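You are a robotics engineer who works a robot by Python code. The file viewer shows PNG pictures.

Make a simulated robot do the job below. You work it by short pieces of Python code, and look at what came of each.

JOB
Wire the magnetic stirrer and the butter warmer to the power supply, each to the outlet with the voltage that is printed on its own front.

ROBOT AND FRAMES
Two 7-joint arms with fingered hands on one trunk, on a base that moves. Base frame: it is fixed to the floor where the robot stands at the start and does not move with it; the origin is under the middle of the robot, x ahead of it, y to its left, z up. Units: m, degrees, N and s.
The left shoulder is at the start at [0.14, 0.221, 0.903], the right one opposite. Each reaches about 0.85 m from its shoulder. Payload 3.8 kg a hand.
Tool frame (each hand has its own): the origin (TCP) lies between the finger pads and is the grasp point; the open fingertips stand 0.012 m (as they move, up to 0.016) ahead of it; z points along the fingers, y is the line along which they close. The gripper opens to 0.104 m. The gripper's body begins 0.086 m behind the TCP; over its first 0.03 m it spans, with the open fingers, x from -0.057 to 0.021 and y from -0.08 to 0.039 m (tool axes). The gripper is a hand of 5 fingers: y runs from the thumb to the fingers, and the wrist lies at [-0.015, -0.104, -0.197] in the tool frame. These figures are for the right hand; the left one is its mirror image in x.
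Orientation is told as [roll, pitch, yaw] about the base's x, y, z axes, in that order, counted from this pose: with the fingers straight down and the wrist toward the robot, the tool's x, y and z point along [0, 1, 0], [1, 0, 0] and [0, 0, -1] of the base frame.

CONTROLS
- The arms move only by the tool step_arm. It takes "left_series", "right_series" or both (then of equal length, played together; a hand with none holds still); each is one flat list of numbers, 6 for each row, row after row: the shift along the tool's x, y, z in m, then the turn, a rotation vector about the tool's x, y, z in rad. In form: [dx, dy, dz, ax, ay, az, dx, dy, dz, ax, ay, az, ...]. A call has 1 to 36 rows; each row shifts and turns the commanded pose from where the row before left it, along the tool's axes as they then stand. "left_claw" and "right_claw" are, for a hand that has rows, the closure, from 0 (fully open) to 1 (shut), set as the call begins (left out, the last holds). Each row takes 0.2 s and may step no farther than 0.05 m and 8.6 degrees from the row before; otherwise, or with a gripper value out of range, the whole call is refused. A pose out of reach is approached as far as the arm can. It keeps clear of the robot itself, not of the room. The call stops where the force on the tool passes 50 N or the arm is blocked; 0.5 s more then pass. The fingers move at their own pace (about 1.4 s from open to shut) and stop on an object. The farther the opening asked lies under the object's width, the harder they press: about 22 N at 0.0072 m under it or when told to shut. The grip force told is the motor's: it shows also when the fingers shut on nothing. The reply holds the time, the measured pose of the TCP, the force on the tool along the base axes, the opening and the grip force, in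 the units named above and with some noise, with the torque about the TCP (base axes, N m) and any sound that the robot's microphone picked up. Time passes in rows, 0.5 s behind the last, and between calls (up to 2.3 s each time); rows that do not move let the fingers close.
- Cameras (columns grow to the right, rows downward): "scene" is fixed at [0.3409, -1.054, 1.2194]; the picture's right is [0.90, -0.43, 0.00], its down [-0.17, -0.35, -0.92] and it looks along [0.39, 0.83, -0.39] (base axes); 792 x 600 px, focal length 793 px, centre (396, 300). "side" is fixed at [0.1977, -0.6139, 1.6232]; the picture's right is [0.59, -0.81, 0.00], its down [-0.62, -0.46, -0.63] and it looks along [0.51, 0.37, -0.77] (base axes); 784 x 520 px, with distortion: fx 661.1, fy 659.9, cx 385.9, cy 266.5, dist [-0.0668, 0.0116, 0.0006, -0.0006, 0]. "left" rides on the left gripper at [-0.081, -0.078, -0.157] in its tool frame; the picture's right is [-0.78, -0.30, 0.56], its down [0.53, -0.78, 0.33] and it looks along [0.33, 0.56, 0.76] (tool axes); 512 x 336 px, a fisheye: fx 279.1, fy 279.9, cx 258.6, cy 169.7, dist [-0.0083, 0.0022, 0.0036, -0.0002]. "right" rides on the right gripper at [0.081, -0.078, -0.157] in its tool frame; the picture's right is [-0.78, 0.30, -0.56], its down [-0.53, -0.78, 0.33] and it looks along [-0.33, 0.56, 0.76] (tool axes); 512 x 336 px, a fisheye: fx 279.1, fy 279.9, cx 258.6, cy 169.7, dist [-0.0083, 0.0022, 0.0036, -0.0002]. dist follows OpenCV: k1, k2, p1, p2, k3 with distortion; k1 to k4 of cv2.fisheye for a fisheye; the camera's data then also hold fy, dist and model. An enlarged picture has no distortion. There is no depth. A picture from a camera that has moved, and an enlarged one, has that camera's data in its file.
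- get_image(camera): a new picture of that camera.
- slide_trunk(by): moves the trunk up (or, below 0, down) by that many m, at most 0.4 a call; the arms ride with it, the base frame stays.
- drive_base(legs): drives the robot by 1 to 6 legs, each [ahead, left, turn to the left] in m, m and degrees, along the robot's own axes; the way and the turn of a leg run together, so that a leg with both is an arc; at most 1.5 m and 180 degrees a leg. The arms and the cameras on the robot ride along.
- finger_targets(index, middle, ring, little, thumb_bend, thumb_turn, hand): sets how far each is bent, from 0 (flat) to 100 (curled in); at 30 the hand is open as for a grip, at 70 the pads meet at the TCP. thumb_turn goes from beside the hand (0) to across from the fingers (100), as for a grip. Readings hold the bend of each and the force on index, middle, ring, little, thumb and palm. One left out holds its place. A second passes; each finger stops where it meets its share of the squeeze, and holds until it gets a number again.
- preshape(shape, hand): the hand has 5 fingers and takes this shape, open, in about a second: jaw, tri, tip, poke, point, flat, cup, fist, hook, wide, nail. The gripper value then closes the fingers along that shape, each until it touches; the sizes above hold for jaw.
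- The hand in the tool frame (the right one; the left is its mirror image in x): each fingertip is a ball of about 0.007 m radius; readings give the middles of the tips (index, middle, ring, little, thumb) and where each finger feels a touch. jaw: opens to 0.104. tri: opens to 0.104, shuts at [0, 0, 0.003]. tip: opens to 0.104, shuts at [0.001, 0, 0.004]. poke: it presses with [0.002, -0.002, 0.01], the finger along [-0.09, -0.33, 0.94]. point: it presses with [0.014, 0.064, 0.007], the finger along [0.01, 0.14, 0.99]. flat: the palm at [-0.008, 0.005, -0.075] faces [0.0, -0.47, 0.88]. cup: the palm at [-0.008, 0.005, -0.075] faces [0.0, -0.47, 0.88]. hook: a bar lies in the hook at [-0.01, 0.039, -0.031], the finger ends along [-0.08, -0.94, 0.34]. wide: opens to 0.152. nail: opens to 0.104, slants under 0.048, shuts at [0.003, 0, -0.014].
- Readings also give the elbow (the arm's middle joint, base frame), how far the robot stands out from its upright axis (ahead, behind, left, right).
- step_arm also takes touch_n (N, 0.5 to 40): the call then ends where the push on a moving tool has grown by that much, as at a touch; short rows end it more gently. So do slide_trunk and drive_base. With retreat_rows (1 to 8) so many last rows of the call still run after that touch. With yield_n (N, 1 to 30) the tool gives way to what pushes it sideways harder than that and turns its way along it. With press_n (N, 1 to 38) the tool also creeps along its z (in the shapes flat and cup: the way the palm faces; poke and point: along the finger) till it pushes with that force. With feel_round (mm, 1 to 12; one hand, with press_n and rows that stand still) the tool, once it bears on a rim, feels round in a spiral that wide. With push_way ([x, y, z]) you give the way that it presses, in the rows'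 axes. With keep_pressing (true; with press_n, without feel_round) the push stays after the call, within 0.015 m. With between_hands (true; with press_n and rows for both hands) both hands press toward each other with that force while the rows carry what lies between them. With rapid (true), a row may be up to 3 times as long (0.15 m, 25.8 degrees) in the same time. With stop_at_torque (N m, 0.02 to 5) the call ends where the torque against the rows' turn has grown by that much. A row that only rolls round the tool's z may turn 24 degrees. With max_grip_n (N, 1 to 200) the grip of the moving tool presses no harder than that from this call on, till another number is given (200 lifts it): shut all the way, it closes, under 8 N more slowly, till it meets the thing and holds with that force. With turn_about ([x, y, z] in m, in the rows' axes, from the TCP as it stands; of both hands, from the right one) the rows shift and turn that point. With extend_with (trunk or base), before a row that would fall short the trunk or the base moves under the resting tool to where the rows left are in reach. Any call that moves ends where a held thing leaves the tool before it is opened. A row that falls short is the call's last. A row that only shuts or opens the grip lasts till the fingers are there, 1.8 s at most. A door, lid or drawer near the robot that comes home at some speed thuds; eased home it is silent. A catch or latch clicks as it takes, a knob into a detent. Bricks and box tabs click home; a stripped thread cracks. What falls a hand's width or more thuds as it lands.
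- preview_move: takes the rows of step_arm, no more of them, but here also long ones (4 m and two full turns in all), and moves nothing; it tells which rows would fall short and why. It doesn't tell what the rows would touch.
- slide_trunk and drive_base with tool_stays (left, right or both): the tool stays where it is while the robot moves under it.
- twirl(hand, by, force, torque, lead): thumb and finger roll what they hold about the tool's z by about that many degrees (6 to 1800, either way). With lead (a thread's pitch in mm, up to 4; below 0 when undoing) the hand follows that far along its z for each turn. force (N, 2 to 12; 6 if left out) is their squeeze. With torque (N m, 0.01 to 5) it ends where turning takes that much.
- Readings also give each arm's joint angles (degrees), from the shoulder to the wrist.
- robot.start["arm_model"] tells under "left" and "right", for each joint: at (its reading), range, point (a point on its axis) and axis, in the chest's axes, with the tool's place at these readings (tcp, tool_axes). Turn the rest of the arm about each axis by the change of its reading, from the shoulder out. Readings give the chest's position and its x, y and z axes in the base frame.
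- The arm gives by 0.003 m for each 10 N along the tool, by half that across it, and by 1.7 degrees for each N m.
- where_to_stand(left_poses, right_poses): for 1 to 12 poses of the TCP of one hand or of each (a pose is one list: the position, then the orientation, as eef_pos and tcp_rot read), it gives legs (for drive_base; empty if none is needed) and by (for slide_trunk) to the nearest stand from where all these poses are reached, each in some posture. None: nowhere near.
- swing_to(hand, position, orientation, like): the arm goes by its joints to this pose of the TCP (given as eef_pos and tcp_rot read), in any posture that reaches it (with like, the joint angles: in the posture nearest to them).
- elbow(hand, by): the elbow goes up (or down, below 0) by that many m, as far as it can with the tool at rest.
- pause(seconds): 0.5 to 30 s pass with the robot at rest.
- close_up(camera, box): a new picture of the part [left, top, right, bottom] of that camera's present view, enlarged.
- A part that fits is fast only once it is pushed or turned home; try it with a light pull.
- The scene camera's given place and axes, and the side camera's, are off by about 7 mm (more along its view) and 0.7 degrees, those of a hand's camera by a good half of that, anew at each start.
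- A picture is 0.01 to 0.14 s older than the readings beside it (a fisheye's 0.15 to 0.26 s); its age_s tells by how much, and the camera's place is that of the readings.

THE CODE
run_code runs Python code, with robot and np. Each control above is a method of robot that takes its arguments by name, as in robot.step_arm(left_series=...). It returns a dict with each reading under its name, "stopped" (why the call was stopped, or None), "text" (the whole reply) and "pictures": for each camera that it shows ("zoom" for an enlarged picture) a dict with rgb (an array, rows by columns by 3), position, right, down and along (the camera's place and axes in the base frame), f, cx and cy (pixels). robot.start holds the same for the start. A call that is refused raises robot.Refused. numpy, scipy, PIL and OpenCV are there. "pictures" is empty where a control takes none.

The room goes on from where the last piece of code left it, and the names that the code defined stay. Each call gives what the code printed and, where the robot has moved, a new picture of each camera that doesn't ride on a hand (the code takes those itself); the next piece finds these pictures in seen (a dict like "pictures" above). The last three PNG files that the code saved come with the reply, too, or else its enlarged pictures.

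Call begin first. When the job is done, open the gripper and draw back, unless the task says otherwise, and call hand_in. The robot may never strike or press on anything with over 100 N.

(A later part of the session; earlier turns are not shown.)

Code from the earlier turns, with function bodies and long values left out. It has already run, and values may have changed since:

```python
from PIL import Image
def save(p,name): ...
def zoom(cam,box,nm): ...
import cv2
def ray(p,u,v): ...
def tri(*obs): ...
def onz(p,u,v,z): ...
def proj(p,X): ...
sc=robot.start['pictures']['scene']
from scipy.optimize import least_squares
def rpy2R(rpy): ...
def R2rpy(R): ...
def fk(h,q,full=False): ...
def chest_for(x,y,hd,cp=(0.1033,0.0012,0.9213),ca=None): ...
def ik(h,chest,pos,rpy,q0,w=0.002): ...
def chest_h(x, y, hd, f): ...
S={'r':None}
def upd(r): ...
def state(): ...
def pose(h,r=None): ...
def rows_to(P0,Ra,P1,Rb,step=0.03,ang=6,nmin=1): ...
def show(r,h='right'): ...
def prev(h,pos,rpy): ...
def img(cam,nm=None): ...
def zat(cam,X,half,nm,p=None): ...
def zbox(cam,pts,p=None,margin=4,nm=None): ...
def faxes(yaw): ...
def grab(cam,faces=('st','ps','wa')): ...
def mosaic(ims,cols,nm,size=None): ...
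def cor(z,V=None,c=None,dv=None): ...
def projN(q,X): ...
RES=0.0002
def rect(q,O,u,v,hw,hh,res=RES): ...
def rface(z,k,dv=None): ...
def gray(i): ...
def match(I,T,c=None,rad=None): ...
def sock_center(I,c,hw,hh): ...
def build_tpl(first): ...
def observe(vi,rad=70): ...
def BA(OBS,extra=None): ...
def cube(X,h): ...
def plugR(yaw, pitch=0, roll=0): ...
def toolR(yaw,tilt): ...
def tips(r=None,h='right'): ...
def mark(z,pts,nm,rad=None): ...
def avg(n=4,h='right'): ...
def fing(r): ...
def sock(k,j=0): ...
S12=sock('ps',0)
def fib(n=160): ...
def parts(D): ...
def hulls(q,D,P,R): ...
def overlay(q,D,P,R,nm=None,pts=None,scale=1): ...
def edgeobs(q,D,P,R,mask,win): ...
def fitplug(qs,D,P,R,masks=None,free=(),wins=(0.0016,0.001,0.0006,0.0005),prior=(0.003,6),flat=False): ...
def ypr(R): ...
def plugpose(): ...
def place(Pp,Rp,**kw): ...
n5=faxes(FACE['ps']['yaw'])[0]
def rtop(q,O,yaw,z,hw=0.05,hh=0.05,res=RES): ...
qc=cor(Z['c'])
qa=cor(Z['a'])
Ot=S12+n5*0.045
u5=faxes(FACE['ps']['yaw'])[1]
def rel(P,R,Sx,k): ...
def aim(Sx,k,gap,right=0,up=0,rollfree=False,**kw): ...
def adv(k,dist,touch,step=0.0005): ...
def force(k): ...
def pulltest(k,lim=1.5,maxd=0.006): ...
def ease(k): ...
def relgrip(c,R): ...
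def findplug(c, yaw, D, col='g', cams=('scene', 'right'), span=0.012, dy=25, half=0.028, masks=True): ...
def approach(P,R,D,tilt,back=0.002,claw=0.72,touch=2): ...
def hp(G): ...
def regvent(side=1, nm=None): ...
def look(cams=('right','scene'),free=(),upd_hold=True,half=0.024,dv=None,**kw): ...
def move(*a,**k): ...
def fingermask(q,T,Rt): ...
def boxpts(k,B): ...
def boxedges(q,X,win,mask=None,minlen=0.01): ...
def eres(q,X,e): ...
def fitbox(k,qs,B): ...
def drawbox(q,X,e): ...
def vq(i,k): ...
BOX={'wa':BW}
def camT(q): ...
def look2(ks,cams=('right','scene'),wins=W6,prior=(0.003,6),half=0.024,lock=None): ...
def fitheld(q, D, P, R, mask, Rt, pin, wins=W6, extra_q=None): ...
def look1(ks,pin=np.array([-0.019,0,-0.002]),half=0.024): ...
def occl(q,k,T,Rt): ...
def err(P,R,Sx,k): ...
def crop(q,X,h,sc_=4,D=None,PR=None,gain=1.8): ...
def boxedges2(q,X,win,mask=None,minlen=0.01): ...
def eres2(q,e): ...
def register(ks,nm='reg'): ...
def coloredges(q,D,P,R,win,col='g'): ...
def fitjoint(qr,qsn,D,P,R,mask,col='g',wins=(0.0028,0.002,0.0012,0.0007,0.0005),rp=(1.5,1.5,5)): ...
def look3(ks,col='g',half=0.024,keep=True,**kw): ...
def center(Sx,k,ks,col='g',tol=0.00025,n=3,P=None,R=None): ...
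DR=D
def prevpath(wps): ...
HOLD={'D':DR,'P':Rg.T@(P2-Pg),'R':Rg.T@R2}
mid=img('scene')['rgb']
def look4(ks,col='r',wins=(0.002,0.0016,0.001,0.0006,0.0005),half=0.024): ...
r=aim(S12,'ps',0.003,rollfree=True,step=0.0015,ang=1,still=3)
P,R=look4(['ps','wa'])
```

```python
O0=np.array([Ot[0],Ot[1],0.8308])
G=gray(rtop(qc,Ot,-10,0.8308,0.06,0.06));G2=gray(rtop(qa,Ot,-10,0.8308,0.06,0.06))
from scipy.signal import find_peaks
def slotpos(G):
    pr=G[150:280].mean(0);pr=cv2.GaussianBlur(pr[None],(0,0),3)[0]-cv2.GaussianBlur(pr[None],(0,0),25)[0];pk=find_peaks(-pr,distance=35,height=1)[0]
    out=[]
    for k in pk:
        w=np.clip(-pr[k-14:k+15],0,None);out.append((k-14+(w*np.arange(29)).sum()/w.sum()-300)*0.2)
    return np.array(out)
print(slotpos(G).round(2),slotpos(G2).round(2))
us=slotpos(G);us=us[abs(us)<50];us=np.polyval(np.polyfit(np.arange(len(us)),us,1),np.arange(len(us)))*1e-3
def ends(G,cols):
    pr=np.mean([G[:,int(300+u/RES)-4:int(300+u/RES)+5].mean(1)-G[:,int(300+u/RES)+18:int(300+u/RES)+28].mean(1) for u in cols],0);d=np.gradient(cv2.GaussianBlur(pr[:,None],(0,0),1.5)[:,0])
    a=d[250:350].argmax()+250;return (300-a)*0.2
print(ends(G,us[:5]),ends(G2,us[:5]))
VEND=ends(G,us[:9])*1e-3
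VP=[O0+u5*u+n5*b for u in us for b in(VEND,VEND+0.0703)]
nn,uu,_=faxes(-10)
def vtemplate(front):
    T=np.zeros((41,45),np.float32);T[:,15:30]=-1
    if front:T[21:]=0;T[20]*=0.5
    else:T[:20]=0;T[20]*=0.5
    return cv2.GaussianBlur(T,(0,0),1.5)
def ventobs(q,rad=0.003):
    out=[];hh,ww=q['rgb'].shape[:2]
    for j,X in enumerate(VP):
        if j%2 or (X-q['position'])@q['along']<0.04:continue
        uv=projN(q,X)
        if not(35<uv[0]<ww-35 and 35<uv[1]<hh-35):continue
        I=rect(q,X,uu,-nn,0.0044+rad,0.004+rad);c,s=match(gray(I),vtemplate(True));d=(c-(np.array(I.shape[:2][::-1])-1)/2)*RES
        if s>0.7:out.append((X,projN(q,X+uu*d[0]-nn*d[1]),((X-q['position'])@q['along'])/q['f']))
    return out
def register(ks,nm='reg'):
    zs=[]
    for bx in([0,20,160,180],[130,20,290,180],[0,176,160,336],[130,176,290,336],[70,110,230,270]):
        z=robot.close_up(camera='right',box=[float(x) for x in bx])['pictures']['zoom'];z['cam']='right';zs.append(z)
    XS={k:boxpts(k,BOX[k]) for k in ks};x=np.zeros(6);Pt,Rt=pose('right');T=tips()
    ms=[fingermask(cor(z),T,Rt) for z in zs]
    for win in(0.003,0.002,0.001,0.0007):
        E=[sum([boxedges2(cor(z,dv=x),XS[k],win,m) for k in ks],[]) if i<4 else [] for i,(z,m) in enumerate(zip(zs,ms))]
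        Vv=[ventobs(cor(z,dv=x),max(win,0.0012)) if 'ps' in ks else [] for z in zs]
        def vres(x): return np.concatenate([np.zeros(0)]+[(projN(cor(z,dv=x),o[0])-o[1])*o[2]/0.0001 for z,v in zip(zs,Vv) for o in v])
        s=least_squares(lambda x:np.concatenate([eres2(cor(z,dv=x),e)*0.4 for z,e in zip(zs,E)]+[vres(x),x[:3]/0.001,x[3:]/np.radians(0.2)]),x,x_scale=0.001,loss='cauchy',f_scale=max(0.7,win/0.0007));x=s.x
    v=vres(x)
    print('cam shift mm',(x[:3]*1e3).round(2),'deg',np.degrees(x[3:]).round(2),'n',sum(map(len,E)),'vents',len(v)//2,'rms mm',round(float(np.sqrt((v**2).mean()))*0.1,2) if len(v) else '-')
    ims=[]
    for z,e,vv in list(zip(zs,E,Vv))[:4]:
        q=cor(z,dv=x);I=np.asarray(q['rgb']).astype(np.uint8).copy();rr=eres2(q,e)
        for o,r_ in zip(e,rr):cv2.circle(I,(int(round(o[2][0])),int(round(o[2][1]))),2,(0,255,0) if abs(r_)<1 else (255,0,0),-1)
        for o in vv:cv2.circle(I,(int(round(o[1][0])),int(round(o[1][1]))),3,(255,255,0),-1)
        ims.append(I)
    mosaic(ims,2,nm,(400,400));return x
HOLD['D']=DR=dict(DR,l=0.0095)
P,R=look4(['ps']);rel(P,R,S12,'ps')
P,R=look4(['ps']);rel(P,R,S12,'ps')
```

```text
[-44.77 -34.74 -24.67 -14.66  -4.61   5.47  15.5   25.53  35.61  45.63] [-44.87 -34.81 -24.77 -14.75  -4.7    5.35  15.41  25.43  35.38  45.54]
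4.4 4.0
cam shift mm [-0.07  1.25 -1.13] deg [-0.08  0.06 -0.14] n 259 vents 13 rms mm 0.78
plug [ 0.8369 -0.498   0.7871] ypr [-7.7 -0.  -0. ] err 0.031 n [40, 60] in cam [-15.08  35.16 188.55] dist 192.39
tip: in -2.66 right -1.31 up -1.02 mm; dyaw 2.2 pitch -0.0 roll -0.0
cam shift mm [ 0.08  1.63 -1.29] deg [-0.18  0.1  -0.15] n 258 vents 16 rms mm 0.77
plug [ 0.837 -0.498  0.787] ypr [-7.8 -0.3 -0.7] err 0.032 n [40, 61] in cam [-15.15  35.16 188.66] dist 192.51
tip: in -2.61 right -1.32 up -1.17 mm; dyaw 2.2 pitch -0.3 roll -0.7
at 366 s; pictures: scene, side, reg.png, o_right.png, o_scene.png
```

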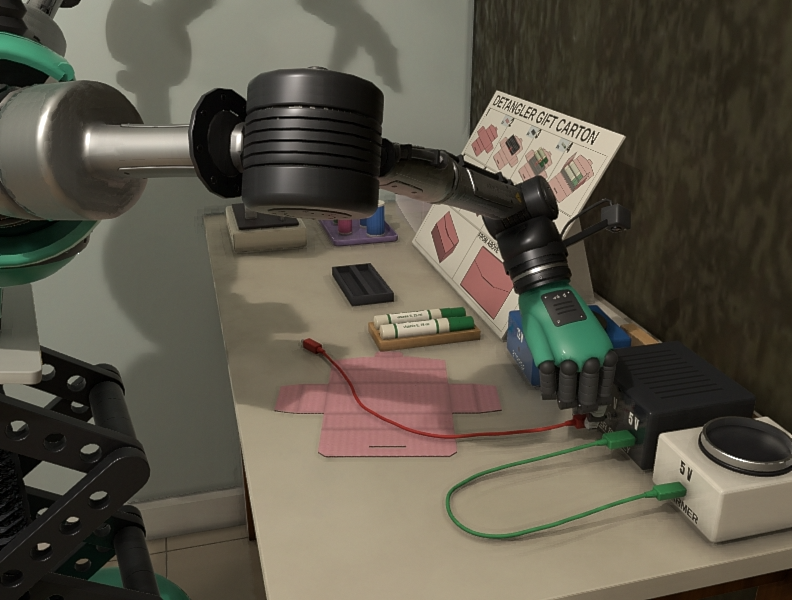

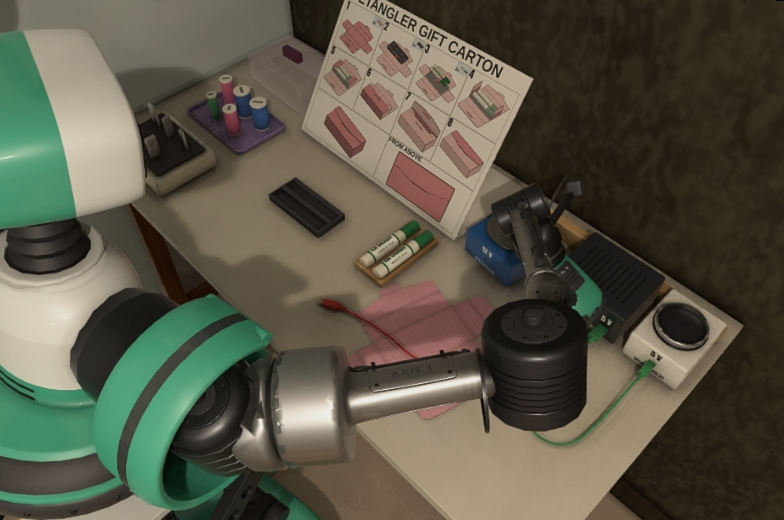

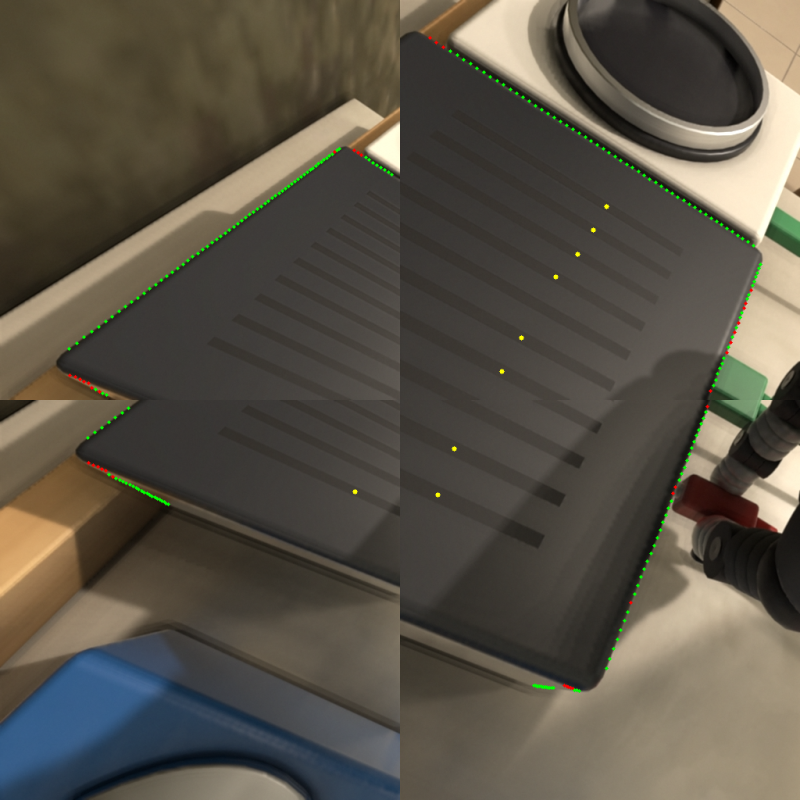

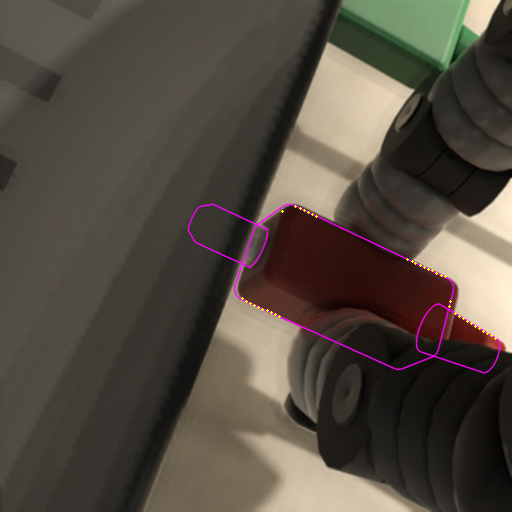

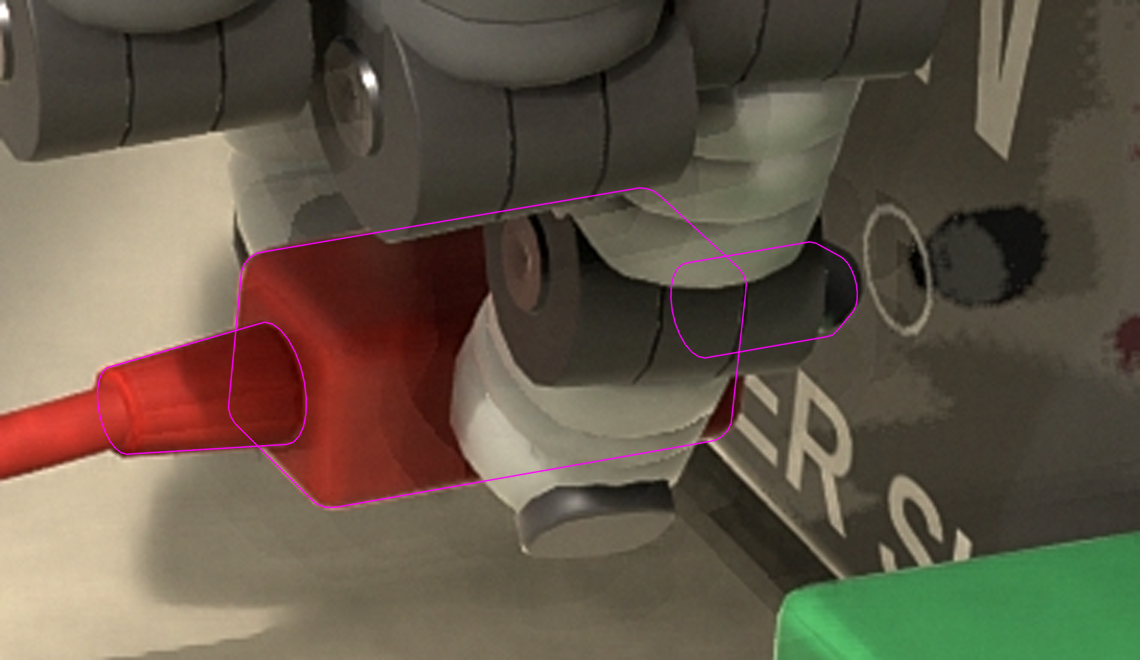

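```python
def ends(G,cols):
    pr=np.mean([G[:,int(300+u/RES)-4:int(300+u/RES)+5].mean(1)-G[:,int(300+u/RES)+18:int(300+u/RES)+28].mean(1) for u in cols],0);d=np.gradient(cv2.GaussianBlur(pr[:,None],(0,0),1.5)[:,0])
    a=d[370:430].argmax()+370;a=a+0.5*(d[a-1]-d[a+1])/(d[a-1]-2*d[a]+d[a+1]);return (300-a)*0.2
print(ends(G,us[:9]),ends(G2,us[:9]))
VEND=(ends(G,us[:9])+ends(G2,us[:9]))/2*1e-3
VP=[O0+uu*(u-0.00005)+nn*b for u in us for b in(VEND,VEND+0.0703)]
HOLD['D']=DR=dict(DR,l=0.0092,L=0.0276)
P,R=look4(['ps']);rel(P,R,S12,'ps')
P,R=look4(['ps']);rel(P,R,S12,'ps')
```

```text
-19.810250201076272 -19.713086634874344
cam shift mm [ 0.65  1.18 -1.12] deg [-0.05  0.27 -0.18] n 260 vents 12 rms mm 0.1
plug [ 0.8372 -0.498   0.7871] ypr [-7.7 -0.1 -0.3] err 0.023 n [38, 59] in cam [-15.32  35.08 188.64] dist 192.49
tip: in -2.68 right -1.32 up -0.99 mm; dyaw 2.3 pitch -0.1 roll -0.3
cam shift mm [ 0.65  1.15 -1.13] deg [-0.04  0.27 -0.19] n 261 vents 12 rms mm 0.1
plug [ 0.8372 -0.4981  0.7871] ypr [-7.7 -0.2 -0. ] err 0.029 n [41, 59] in cam [-15.31  35.07 188.7 ] dist 192.54
tip: in -2.70 right -1.27 up -1.05 mm; dyaw 2.2 pitch -0.2 roll -0.0
at 367 s; pictures: scene, side, reg.png, o_right.png, o_scene.png
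```

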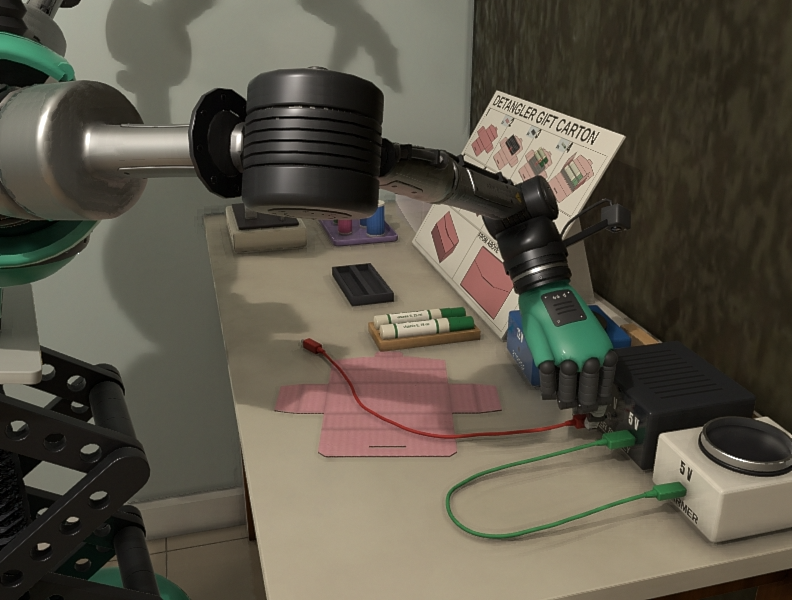

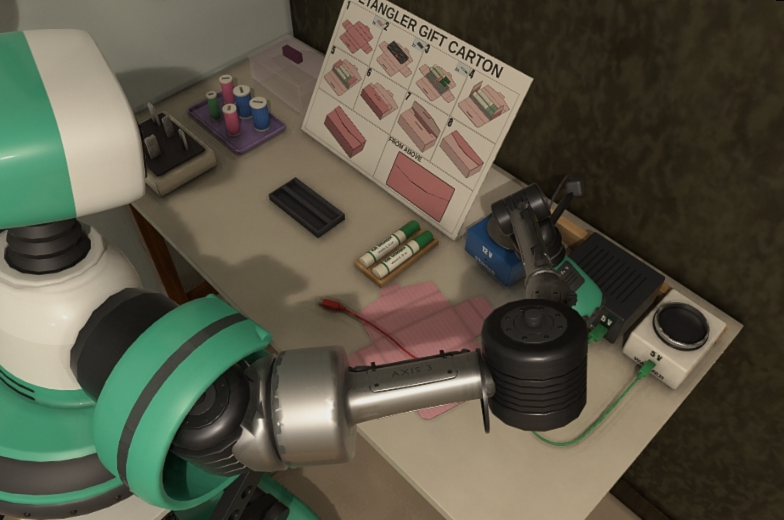

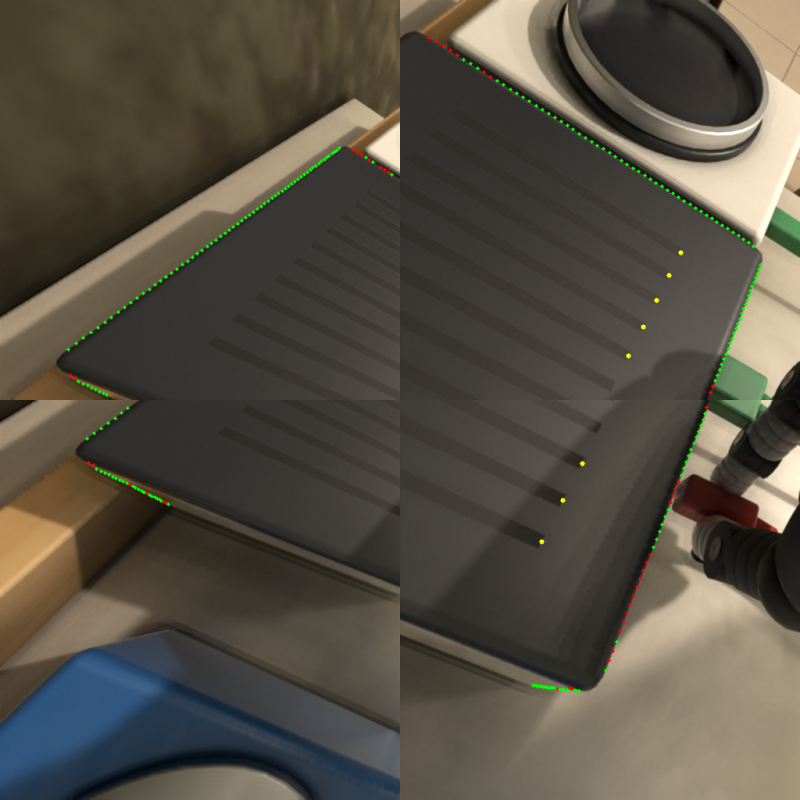

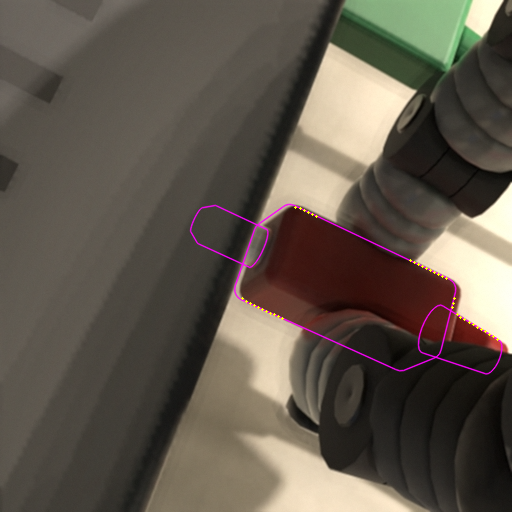

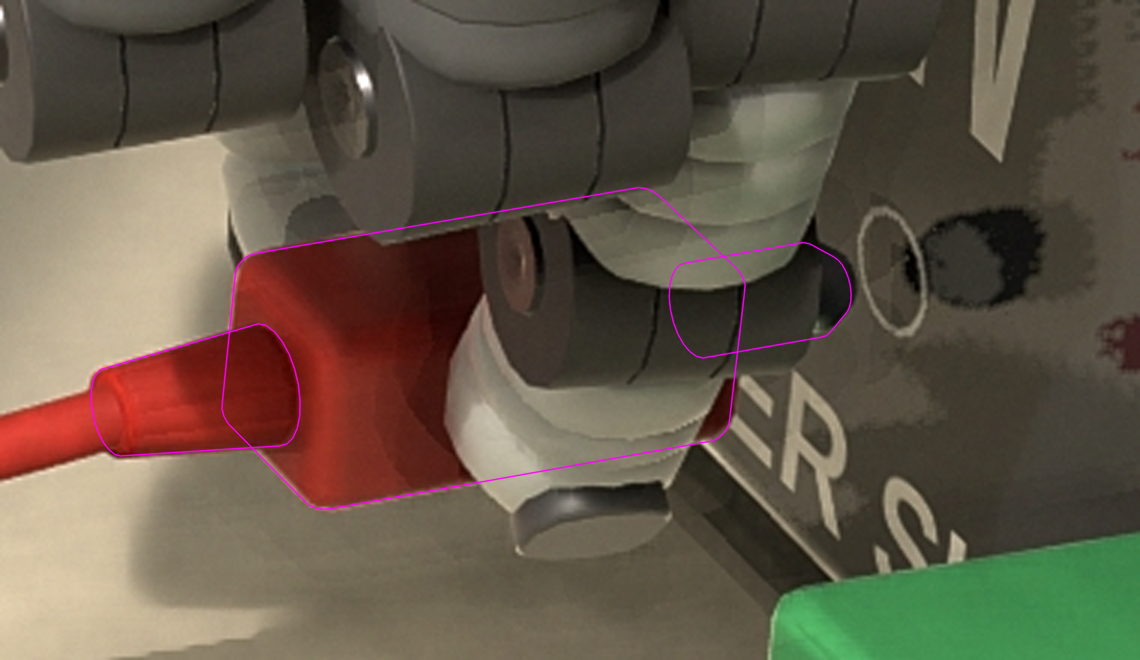

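```python
r=aim(S12,'ps',0.003,rollfree=True,step=0.001,ang=1,still=3)
def center4(Sx,k,ks,tol=0.0004,n=3):
    P,R=look4(ks);rel(P,R,Sx,k)
    for i in range(n):
        e=err(P,R,Sx,k)
        if np.linalg.norm(e)<tol:break
        move('right',d=-e*0.8,step=0.001,still=2,quiet=True);P,R=look4(ks);rel(P,R,Sx,k)
    return P,R
P,R=center4(S12,'ps',['ps'])
if np.linalg.norm(err(P,R,S12,'ps'))<0.0008:
    r=adv('ps',0.010,4,step=0.0004)
    P,R=look4(['ps']);rel(P,R,S12,'ps')
```

```text
t 367.8 stop None pos [0.8211, -0.4989, 0.7942] rot [8.0, -0.3, -102.4] F [-0.3, 0.2, 0.3] T [-0.01, 0.02, -0.03] w 0.0061 g 7.2 q [115.1, 50.8, -120.7, 87.7, 68.7, -93.0, 143.2]
cam shift mm [-0.35  1.08 -1.29] deg [-0.11  0.22 -0.1 ] n 256 vents 14 rms mm 0.26
plug [ 0.837  -0.4994  0.7888] ypr [-10.6   0.3  -0.7] err 0.039 n [42, 65] in cam [-15.47  34.57 188.81] dist 192.57
tip: in -2.66 right 0.55 up 0.71 mm; dyaw -0.7 pitch 0.3 roll -0.7
cam shift mm [-0.96  1.35  0.15] deg [-0.11  0.27 -0.16] n 256 vents 14 rms mm 0.27
plug [ 0.8374 -0.4995  0.7878] ypr [-10.7   0.2  -0.4] err 0.037 n [39, 67] in cam [-15.47  34.56 188.85] dist 192.6
tip: in -2.25 right 0.56 up -0.29 mm; dyaw -0.7 pitch 0.2 roll -0.4
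cam shift mm [-0.94  1.31  0.2 ] deg [-0.1   0.28 -0.16] n 254 vents 14 rms mm 0.26
plug [ 0.8374 -0.4994  0.7878] ypr [-10.6   0.2  -0.2] err 0.037 n [40, 68] in cam [-15.47  34.6  188.84] dist 192.61
tip: in -2.27 right 0.52 up -0.25 mm; dyaw -0.7 pitch 0.2 roll -0.2
cam shift mm [ 0.51  1.52 -0.74] deg [-0.15  0.26 -0.15] n 255 vents 13 rms mm 0.26
plug [ 0.8381 -0.4986  0.7883] ypr [-10.7   0.2  -0. ] err 0.035 n [42, 65] in cam [-15.45  34.57 188.78] dist 192.54
tip: in -1.73 right -0.45 up 0.25 mm; dyaw -0.8 pitch 0.2 roll -0.0
t 375.6 stop stopped in row 16 (right hand): the force on the tool changed by as much as was asked; the commanded pose now lies on the row's line, as far along as the tool got pos [0.8267, -0.4993, 0.794] rot [8.0, -0.3, -102.4] F [-0.2, 0.2, -0.2] T [-0.02, -0.01, 0.02] w 0.0049 g 16.3 q [114.6, 49.9, -120.3, 86.1, 68.7, -92.7, 142.6]
moved in 6.0 right 0.6 up -0.4 | F in 0.1 right -0.4 up -0.2
w 0.0051 g 7.1 ff [7.7, 0.1, 0.0, 0.0, 7.7, 0.1] tips [0.0023, 0.0073, 0.0037] [0.0009, -0.0127, 0.0024] touch [[0.0018, 0.0037, 0.0035], None, None, None, [0.0009, -0.0078, 0.0028]] bend [68.0, 100.0, 100.0, 100.0, 66.0, 100.0]
cam shift mm [ 0.45  1.09 -0.75] deg [-0.14  0.21 -0.13] n 257 vents 13 rms mm 0.12
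plug [ 0.8425 -0.4996  0.7881] ypr [-10.4   0.5   0.4] err 0.026 n [22, 68] in cam [-15.64  34.49 188.44] dist 192.21
tip: in 2.78 right -0.26 up 0.01 mm; dyaw -0.5 pitch 0.5 roll 0.4
at 377 s; pictures: scene, side, reg.png, o_right.png, o_scene.png
```

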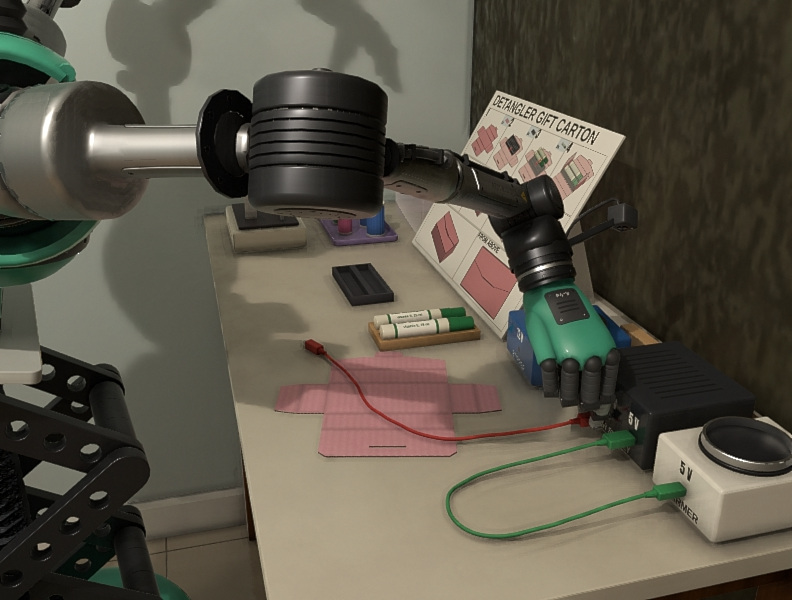

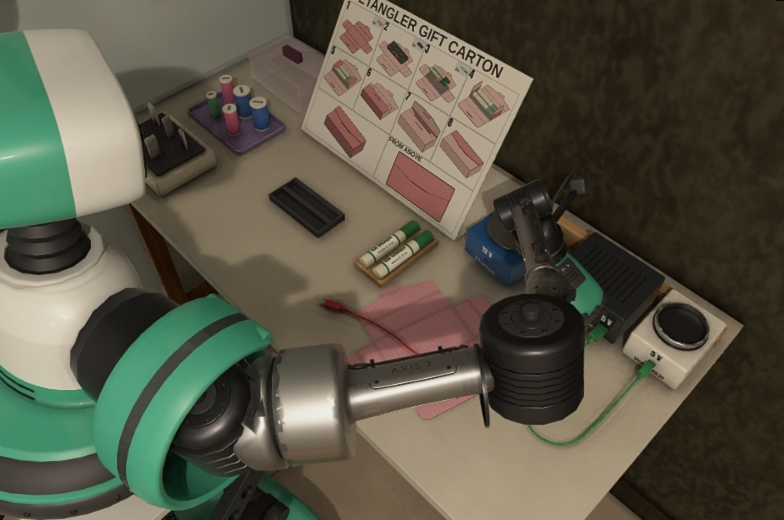

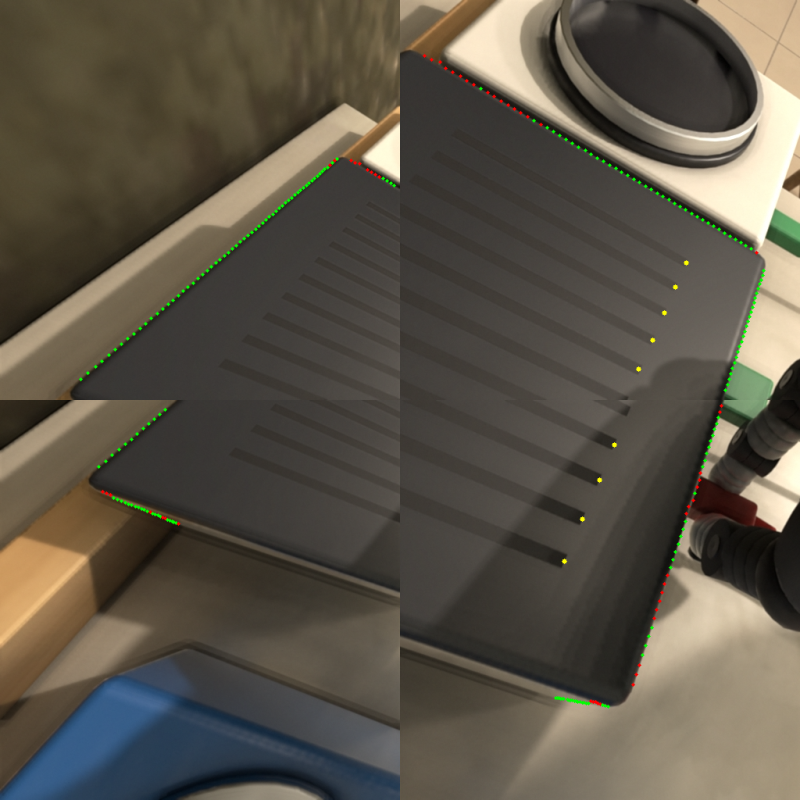

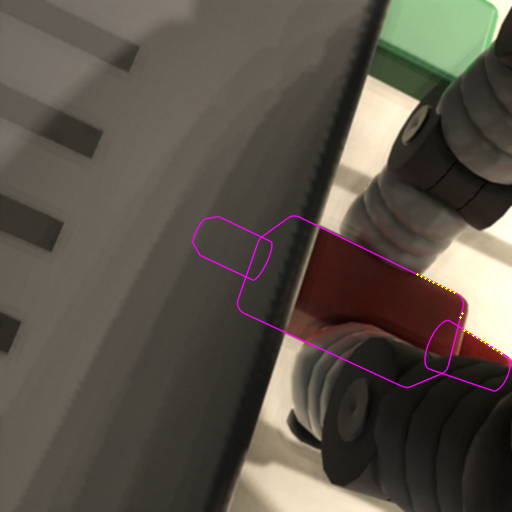

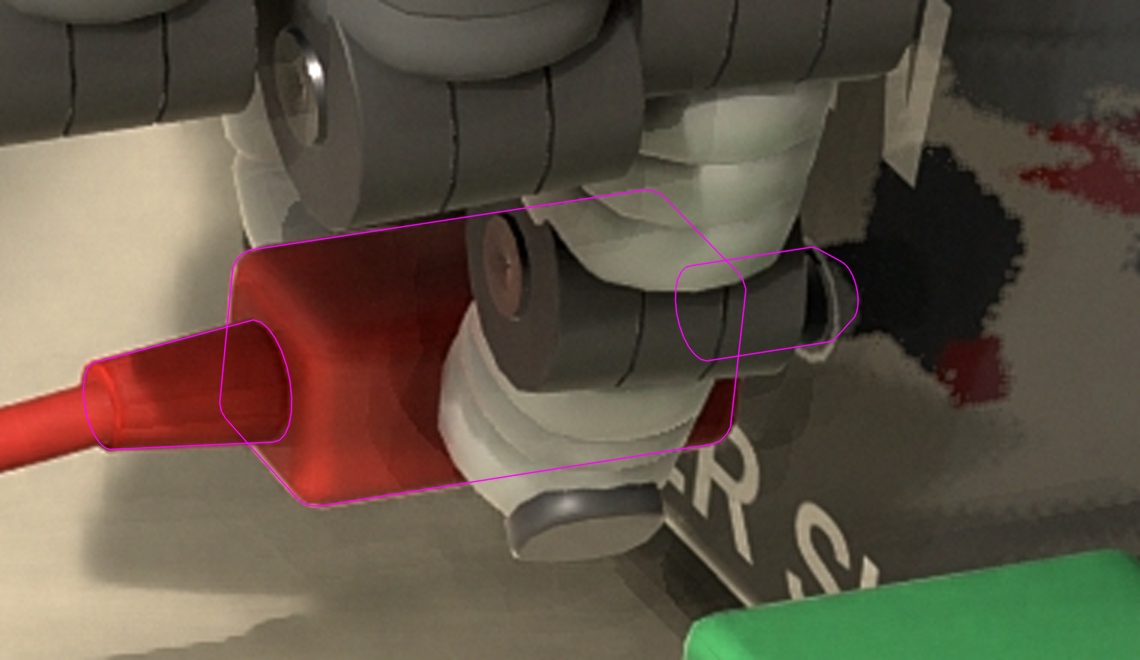

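```python
r=upd(robot.step_arm(right_series=[0.]*6*3,right_claw=1.0,max_grip_n=20));fing(r)
r=adv('ps',0.014,12,step=0.0005)
P,R=look4(['ps']);rel(P,R,S12,'ps')
```

```text
w 0.0055 g 8.8 ff [8.8, 0.0, 0.0, 0.0, 9.2, 0.1] tips [0.0012, 0.008, 0.0035] [0.0014, -0.0138, 0.0029] touch [[0.0009, 0.0036, 0.003], None, None, None, [0.0011, -0.0077, 0.0032]] bend [68.0, 100.0, 100.0, 100.0, 66.0, 100.0]
t 383.9 stop stopped in row 29 (right hand): the force on the tool changed by as much as was asked; the commanded pose now lies on the row's line, as far along as the tool got pos [0.8329, -0.5003, 0.7949] rot [7.5, -0.3, -102.4] F [-5.9, 3.4, -1.2] T [0.03, 0.05, 0.02] w 0.0045 g 20.2 q [113.6, 48.5, -119.5, 82.9, 69.3, -92.4, 140.8]
moved in 6.5 right -0.3 up 1.0 | F in -6.5 right -1.5 up 0.3
w 0.0045 g 19.8 ff [18.6, 0.1, 0.1, 0.0, 20.2, 0.0] tips [0.0012, 0.008, 0.0035] [0.0001, -0.0124, 0.003] touch [[0.0012, 0.0045, 0.0039], None, None, None, [-0.0005, -0.007, 0.0021]] bend [68.0, 100.0, 100.0, 100.0, 67.0, 100.0]
cam shift mm [ 0.62  0.07 -0.  ] deg [ 0.04  0.33 -0.06] n 236 vents 10 rms mm 0.09
plug [ 0.8486 -0.5014  0.7883] ypr [-9.  -0.5 -0.2] err 0.032 n [19, 69] in cam [-14.08  34.75 189.12] dist 192.8
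tip: in 9.14 right 0.20 up 0.10 mm; dyaw 0.9 pitch -0.5 roll -0.2
at 385 s; pictures: scene, side, reg.png, o_right.png, o_scene.png
```

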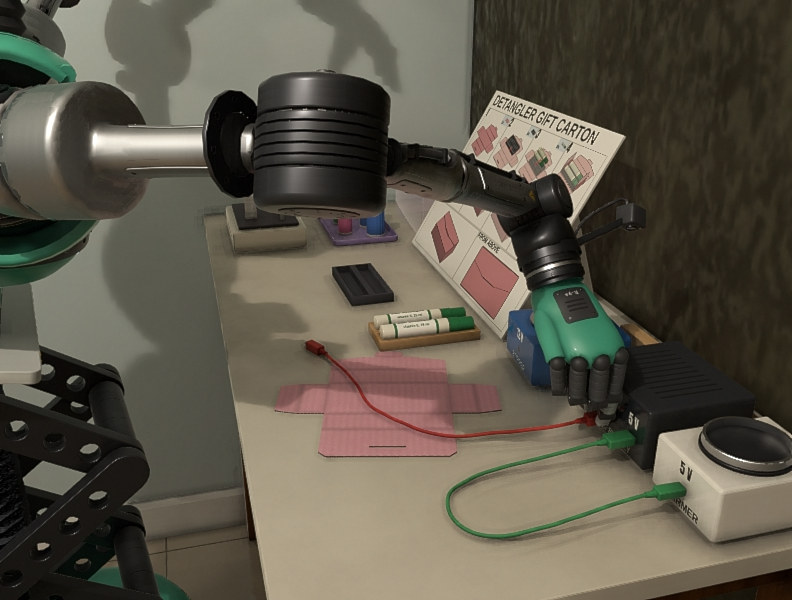

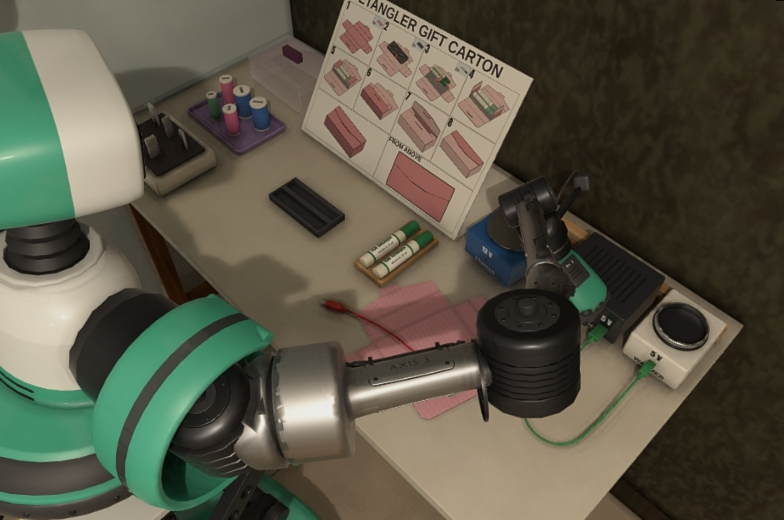

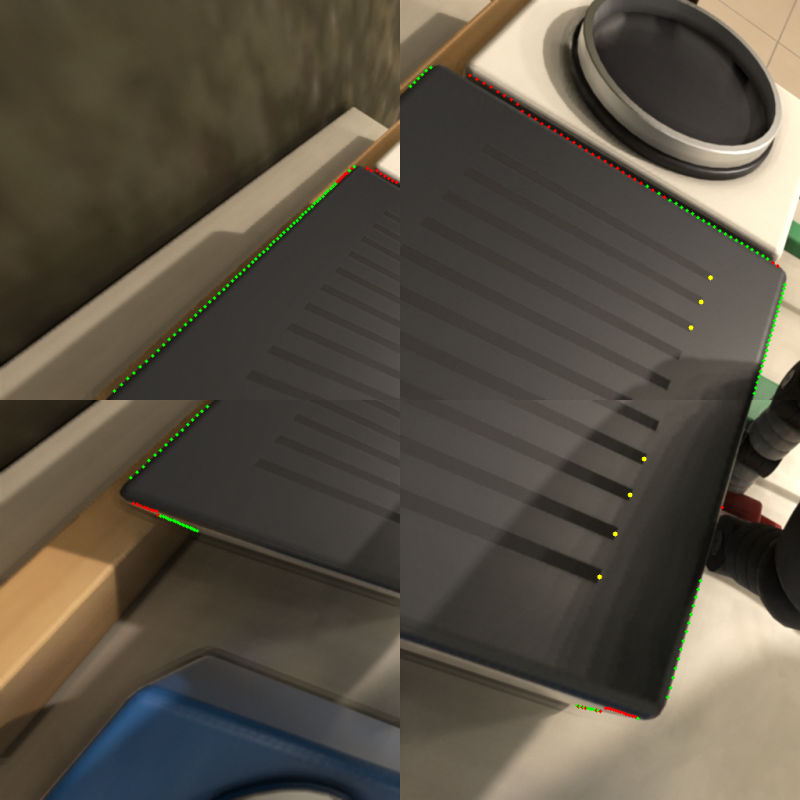

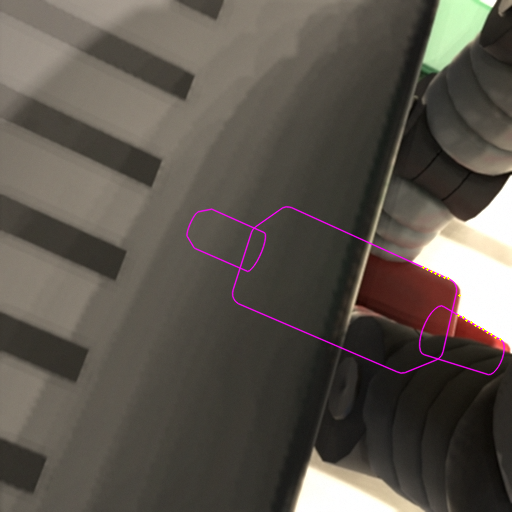

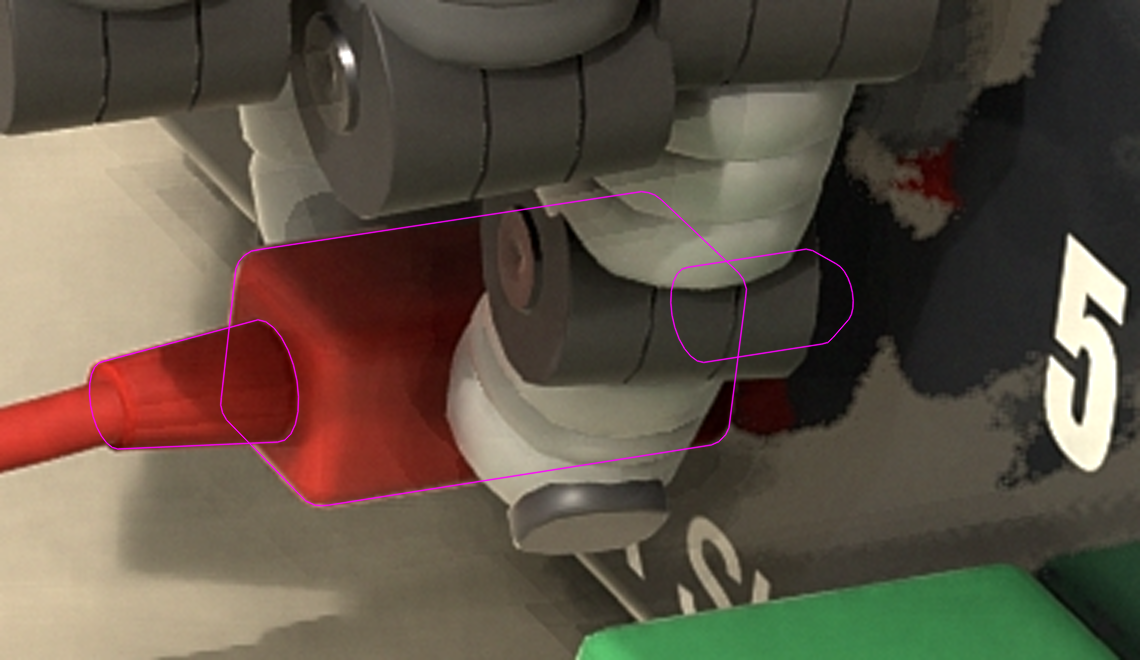

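```python
pulltest('ps',1.2,0.007)
P,R=look4(['ps']);rel(P,R,S12,'ps')
r=adv('ps',0.009,13,step=0.0005)
ease('ps')
r=upd(robot.step_arm(right_series=[0.]*6*6,right_claw=0.79));show(r);fing(r)
move('right',d=-n5*0.006+[0,0,0.02],step=0.004)
move('right',d=-n5*0.03+[0,0,0.05],step=0.01,quiet=True)
move('right',[0.73,-0.43,0.89],toolR(-5,10),still=2)
q1=cor(zbox('scene',cube(S12-n5*0.012,0.022),nm='R_in'));q2=cor(zbox('right',cube(S12-n5*0.012,0.035),nm='R_in_r'))
D,P,R,E,e=fitplug([q1,q2],DR,S12,plugR(-10));rel(P,R,S12,'ps')
X1=onz(cor(sc),315,347,0.7665);print(X1)
qs=[cor(zbox(c,cube(X1,0.024))) for c in('scene','side')];mosaic([q['rgb'] for q in qs],2,'m')
```

```text
back 0.0 mm, F [-6.7 -1.6  0.1] [ 0.8329 -0.5003  0.7948]
  back 1.0 mm, F [-4.8 -1.2  0. ] [ 0.8326 -0.5001  0.7949]
  back 2.0 mm, F [-2.8 -1.  -0.2] [ 0.834  -0.5008  0.7935]
  back 2.4 mm, F [-1.5 -1.4  0.6] [ 0.8337 -0.5008  0.7931]
  back 2.8 mm, F [-0.8  0.5  1. ] [ 0.8336 -0.5011  0.7931]
  back 3.2 mm, F [-0.   0.6  0.8] [ 0.8338 -0.501   0.7932]
  back 3.6 mm, F [-0.1  0.4  1.2] [ 0.8338 -0.501   0.7931]
  back 4.0 mm, F [1.6 0.3 1.4] [ 0.8319 -0.5002  0.7938]
cam shift mm [-1.14  0.97 -0.07] deg [-0.07  0.1  -0.12] n 241 vents 10 rms mm 0.08
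plug [ 0.8484 -0.5013  0.7886] ypr [-12.1   0.6  -1.2] err 0.029 n [24, 65] in cam [-14.63  33.58 188.25] dist 191.78
tip: in 8.91 right 0.64 up 0.54 mm; dyaw -2.2 pitch 0.6 roll -1.2
t 399.4 stop stopped in row 18 (right hand): the force on the tool changed by as much as was asked; the commanded pose now lies on the row's line, as far along as the tool got pos [0.8344, -0.5004, 0.7936] rot [7.3, -0.4, -102.6] F [-4.7, 1.8, 2.5] T [0.01, 0.0, -0.03] w 0.0047 g 20.0 q [113.1, 48.1, -119.0, 82.2, 69.2, -92.7, 140.4]
moved in 2.3 right -0.3 up -0.1 | F in -6.0 right 0.3 up 1.8
w 0.0046 g 19.9 ff [19.3, 0.1, 0.0, 0.0, 18.9, 0.2] tips [0.0011, 0.0083, 0.0043] [-0.0002, -0.0122, 0.0034] touch [[0.0013, 0.0037, 0.0039], None, None, None, [0.0, -0.0065, 0.0034]] bend [68.0, 100.0, 100.0, 100.0, 66.0, 100.0]
eased [-2.7  0.2  1.2]
t 407.7 stop None pos [0.8329, -0.5005, 0.7914] rot [7.7, 0.0, -102.5] F [-0.2, -0.1, 0.8] T [-0.01, -0.01, 0.02] w 0.0207 g 0.1 q [113.2, 48.9, -118.9, 83.5, 68.8, -92.5, 141.3]
w 0.0207 g 0.1 ff [0.1, 0.1, 0.0, 0.0, 0.0, 0.0] tips [0.0006, 0.0191, 0.0042] [-0.0003, -0.0187, 0.0029] touch None bend [60.0, 93.0, 95.0, 96.0, 62.0, 100.0]
t 409.2 stop None pos [0.8288, -0.4978, 0.8129] rot [7.8, 0.0, -102.5] F [0.7, -0.1, -0.6] T [0.01, 0.01, 0.01] w 0.0207 g 0.1 q [115.2, 50.4, -118.0, 85.9, 68.9, -94.9, 140.9]
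t 412.3 stop None pos [0.73, -0.4311, 0.8886] rot [10.0, -0.2, -94.8] F [0.0, 0.2, -0.7] T [-0.01, -0.02, -0.01] w 0.0207 g 0.0 q [126.6, 62.4, -115.3, 119.4, 70.2, -108.6, 149.7]
tip: in 9.43 right -0.19 up 0.29 mm; dyaw -0.3 pitch 0.6 roll 4.5
[ 0.6422 -0.1731  0.7665]
at 412 s; pictures: scene, side, R_in.png, R_in_r.png, m.png
```

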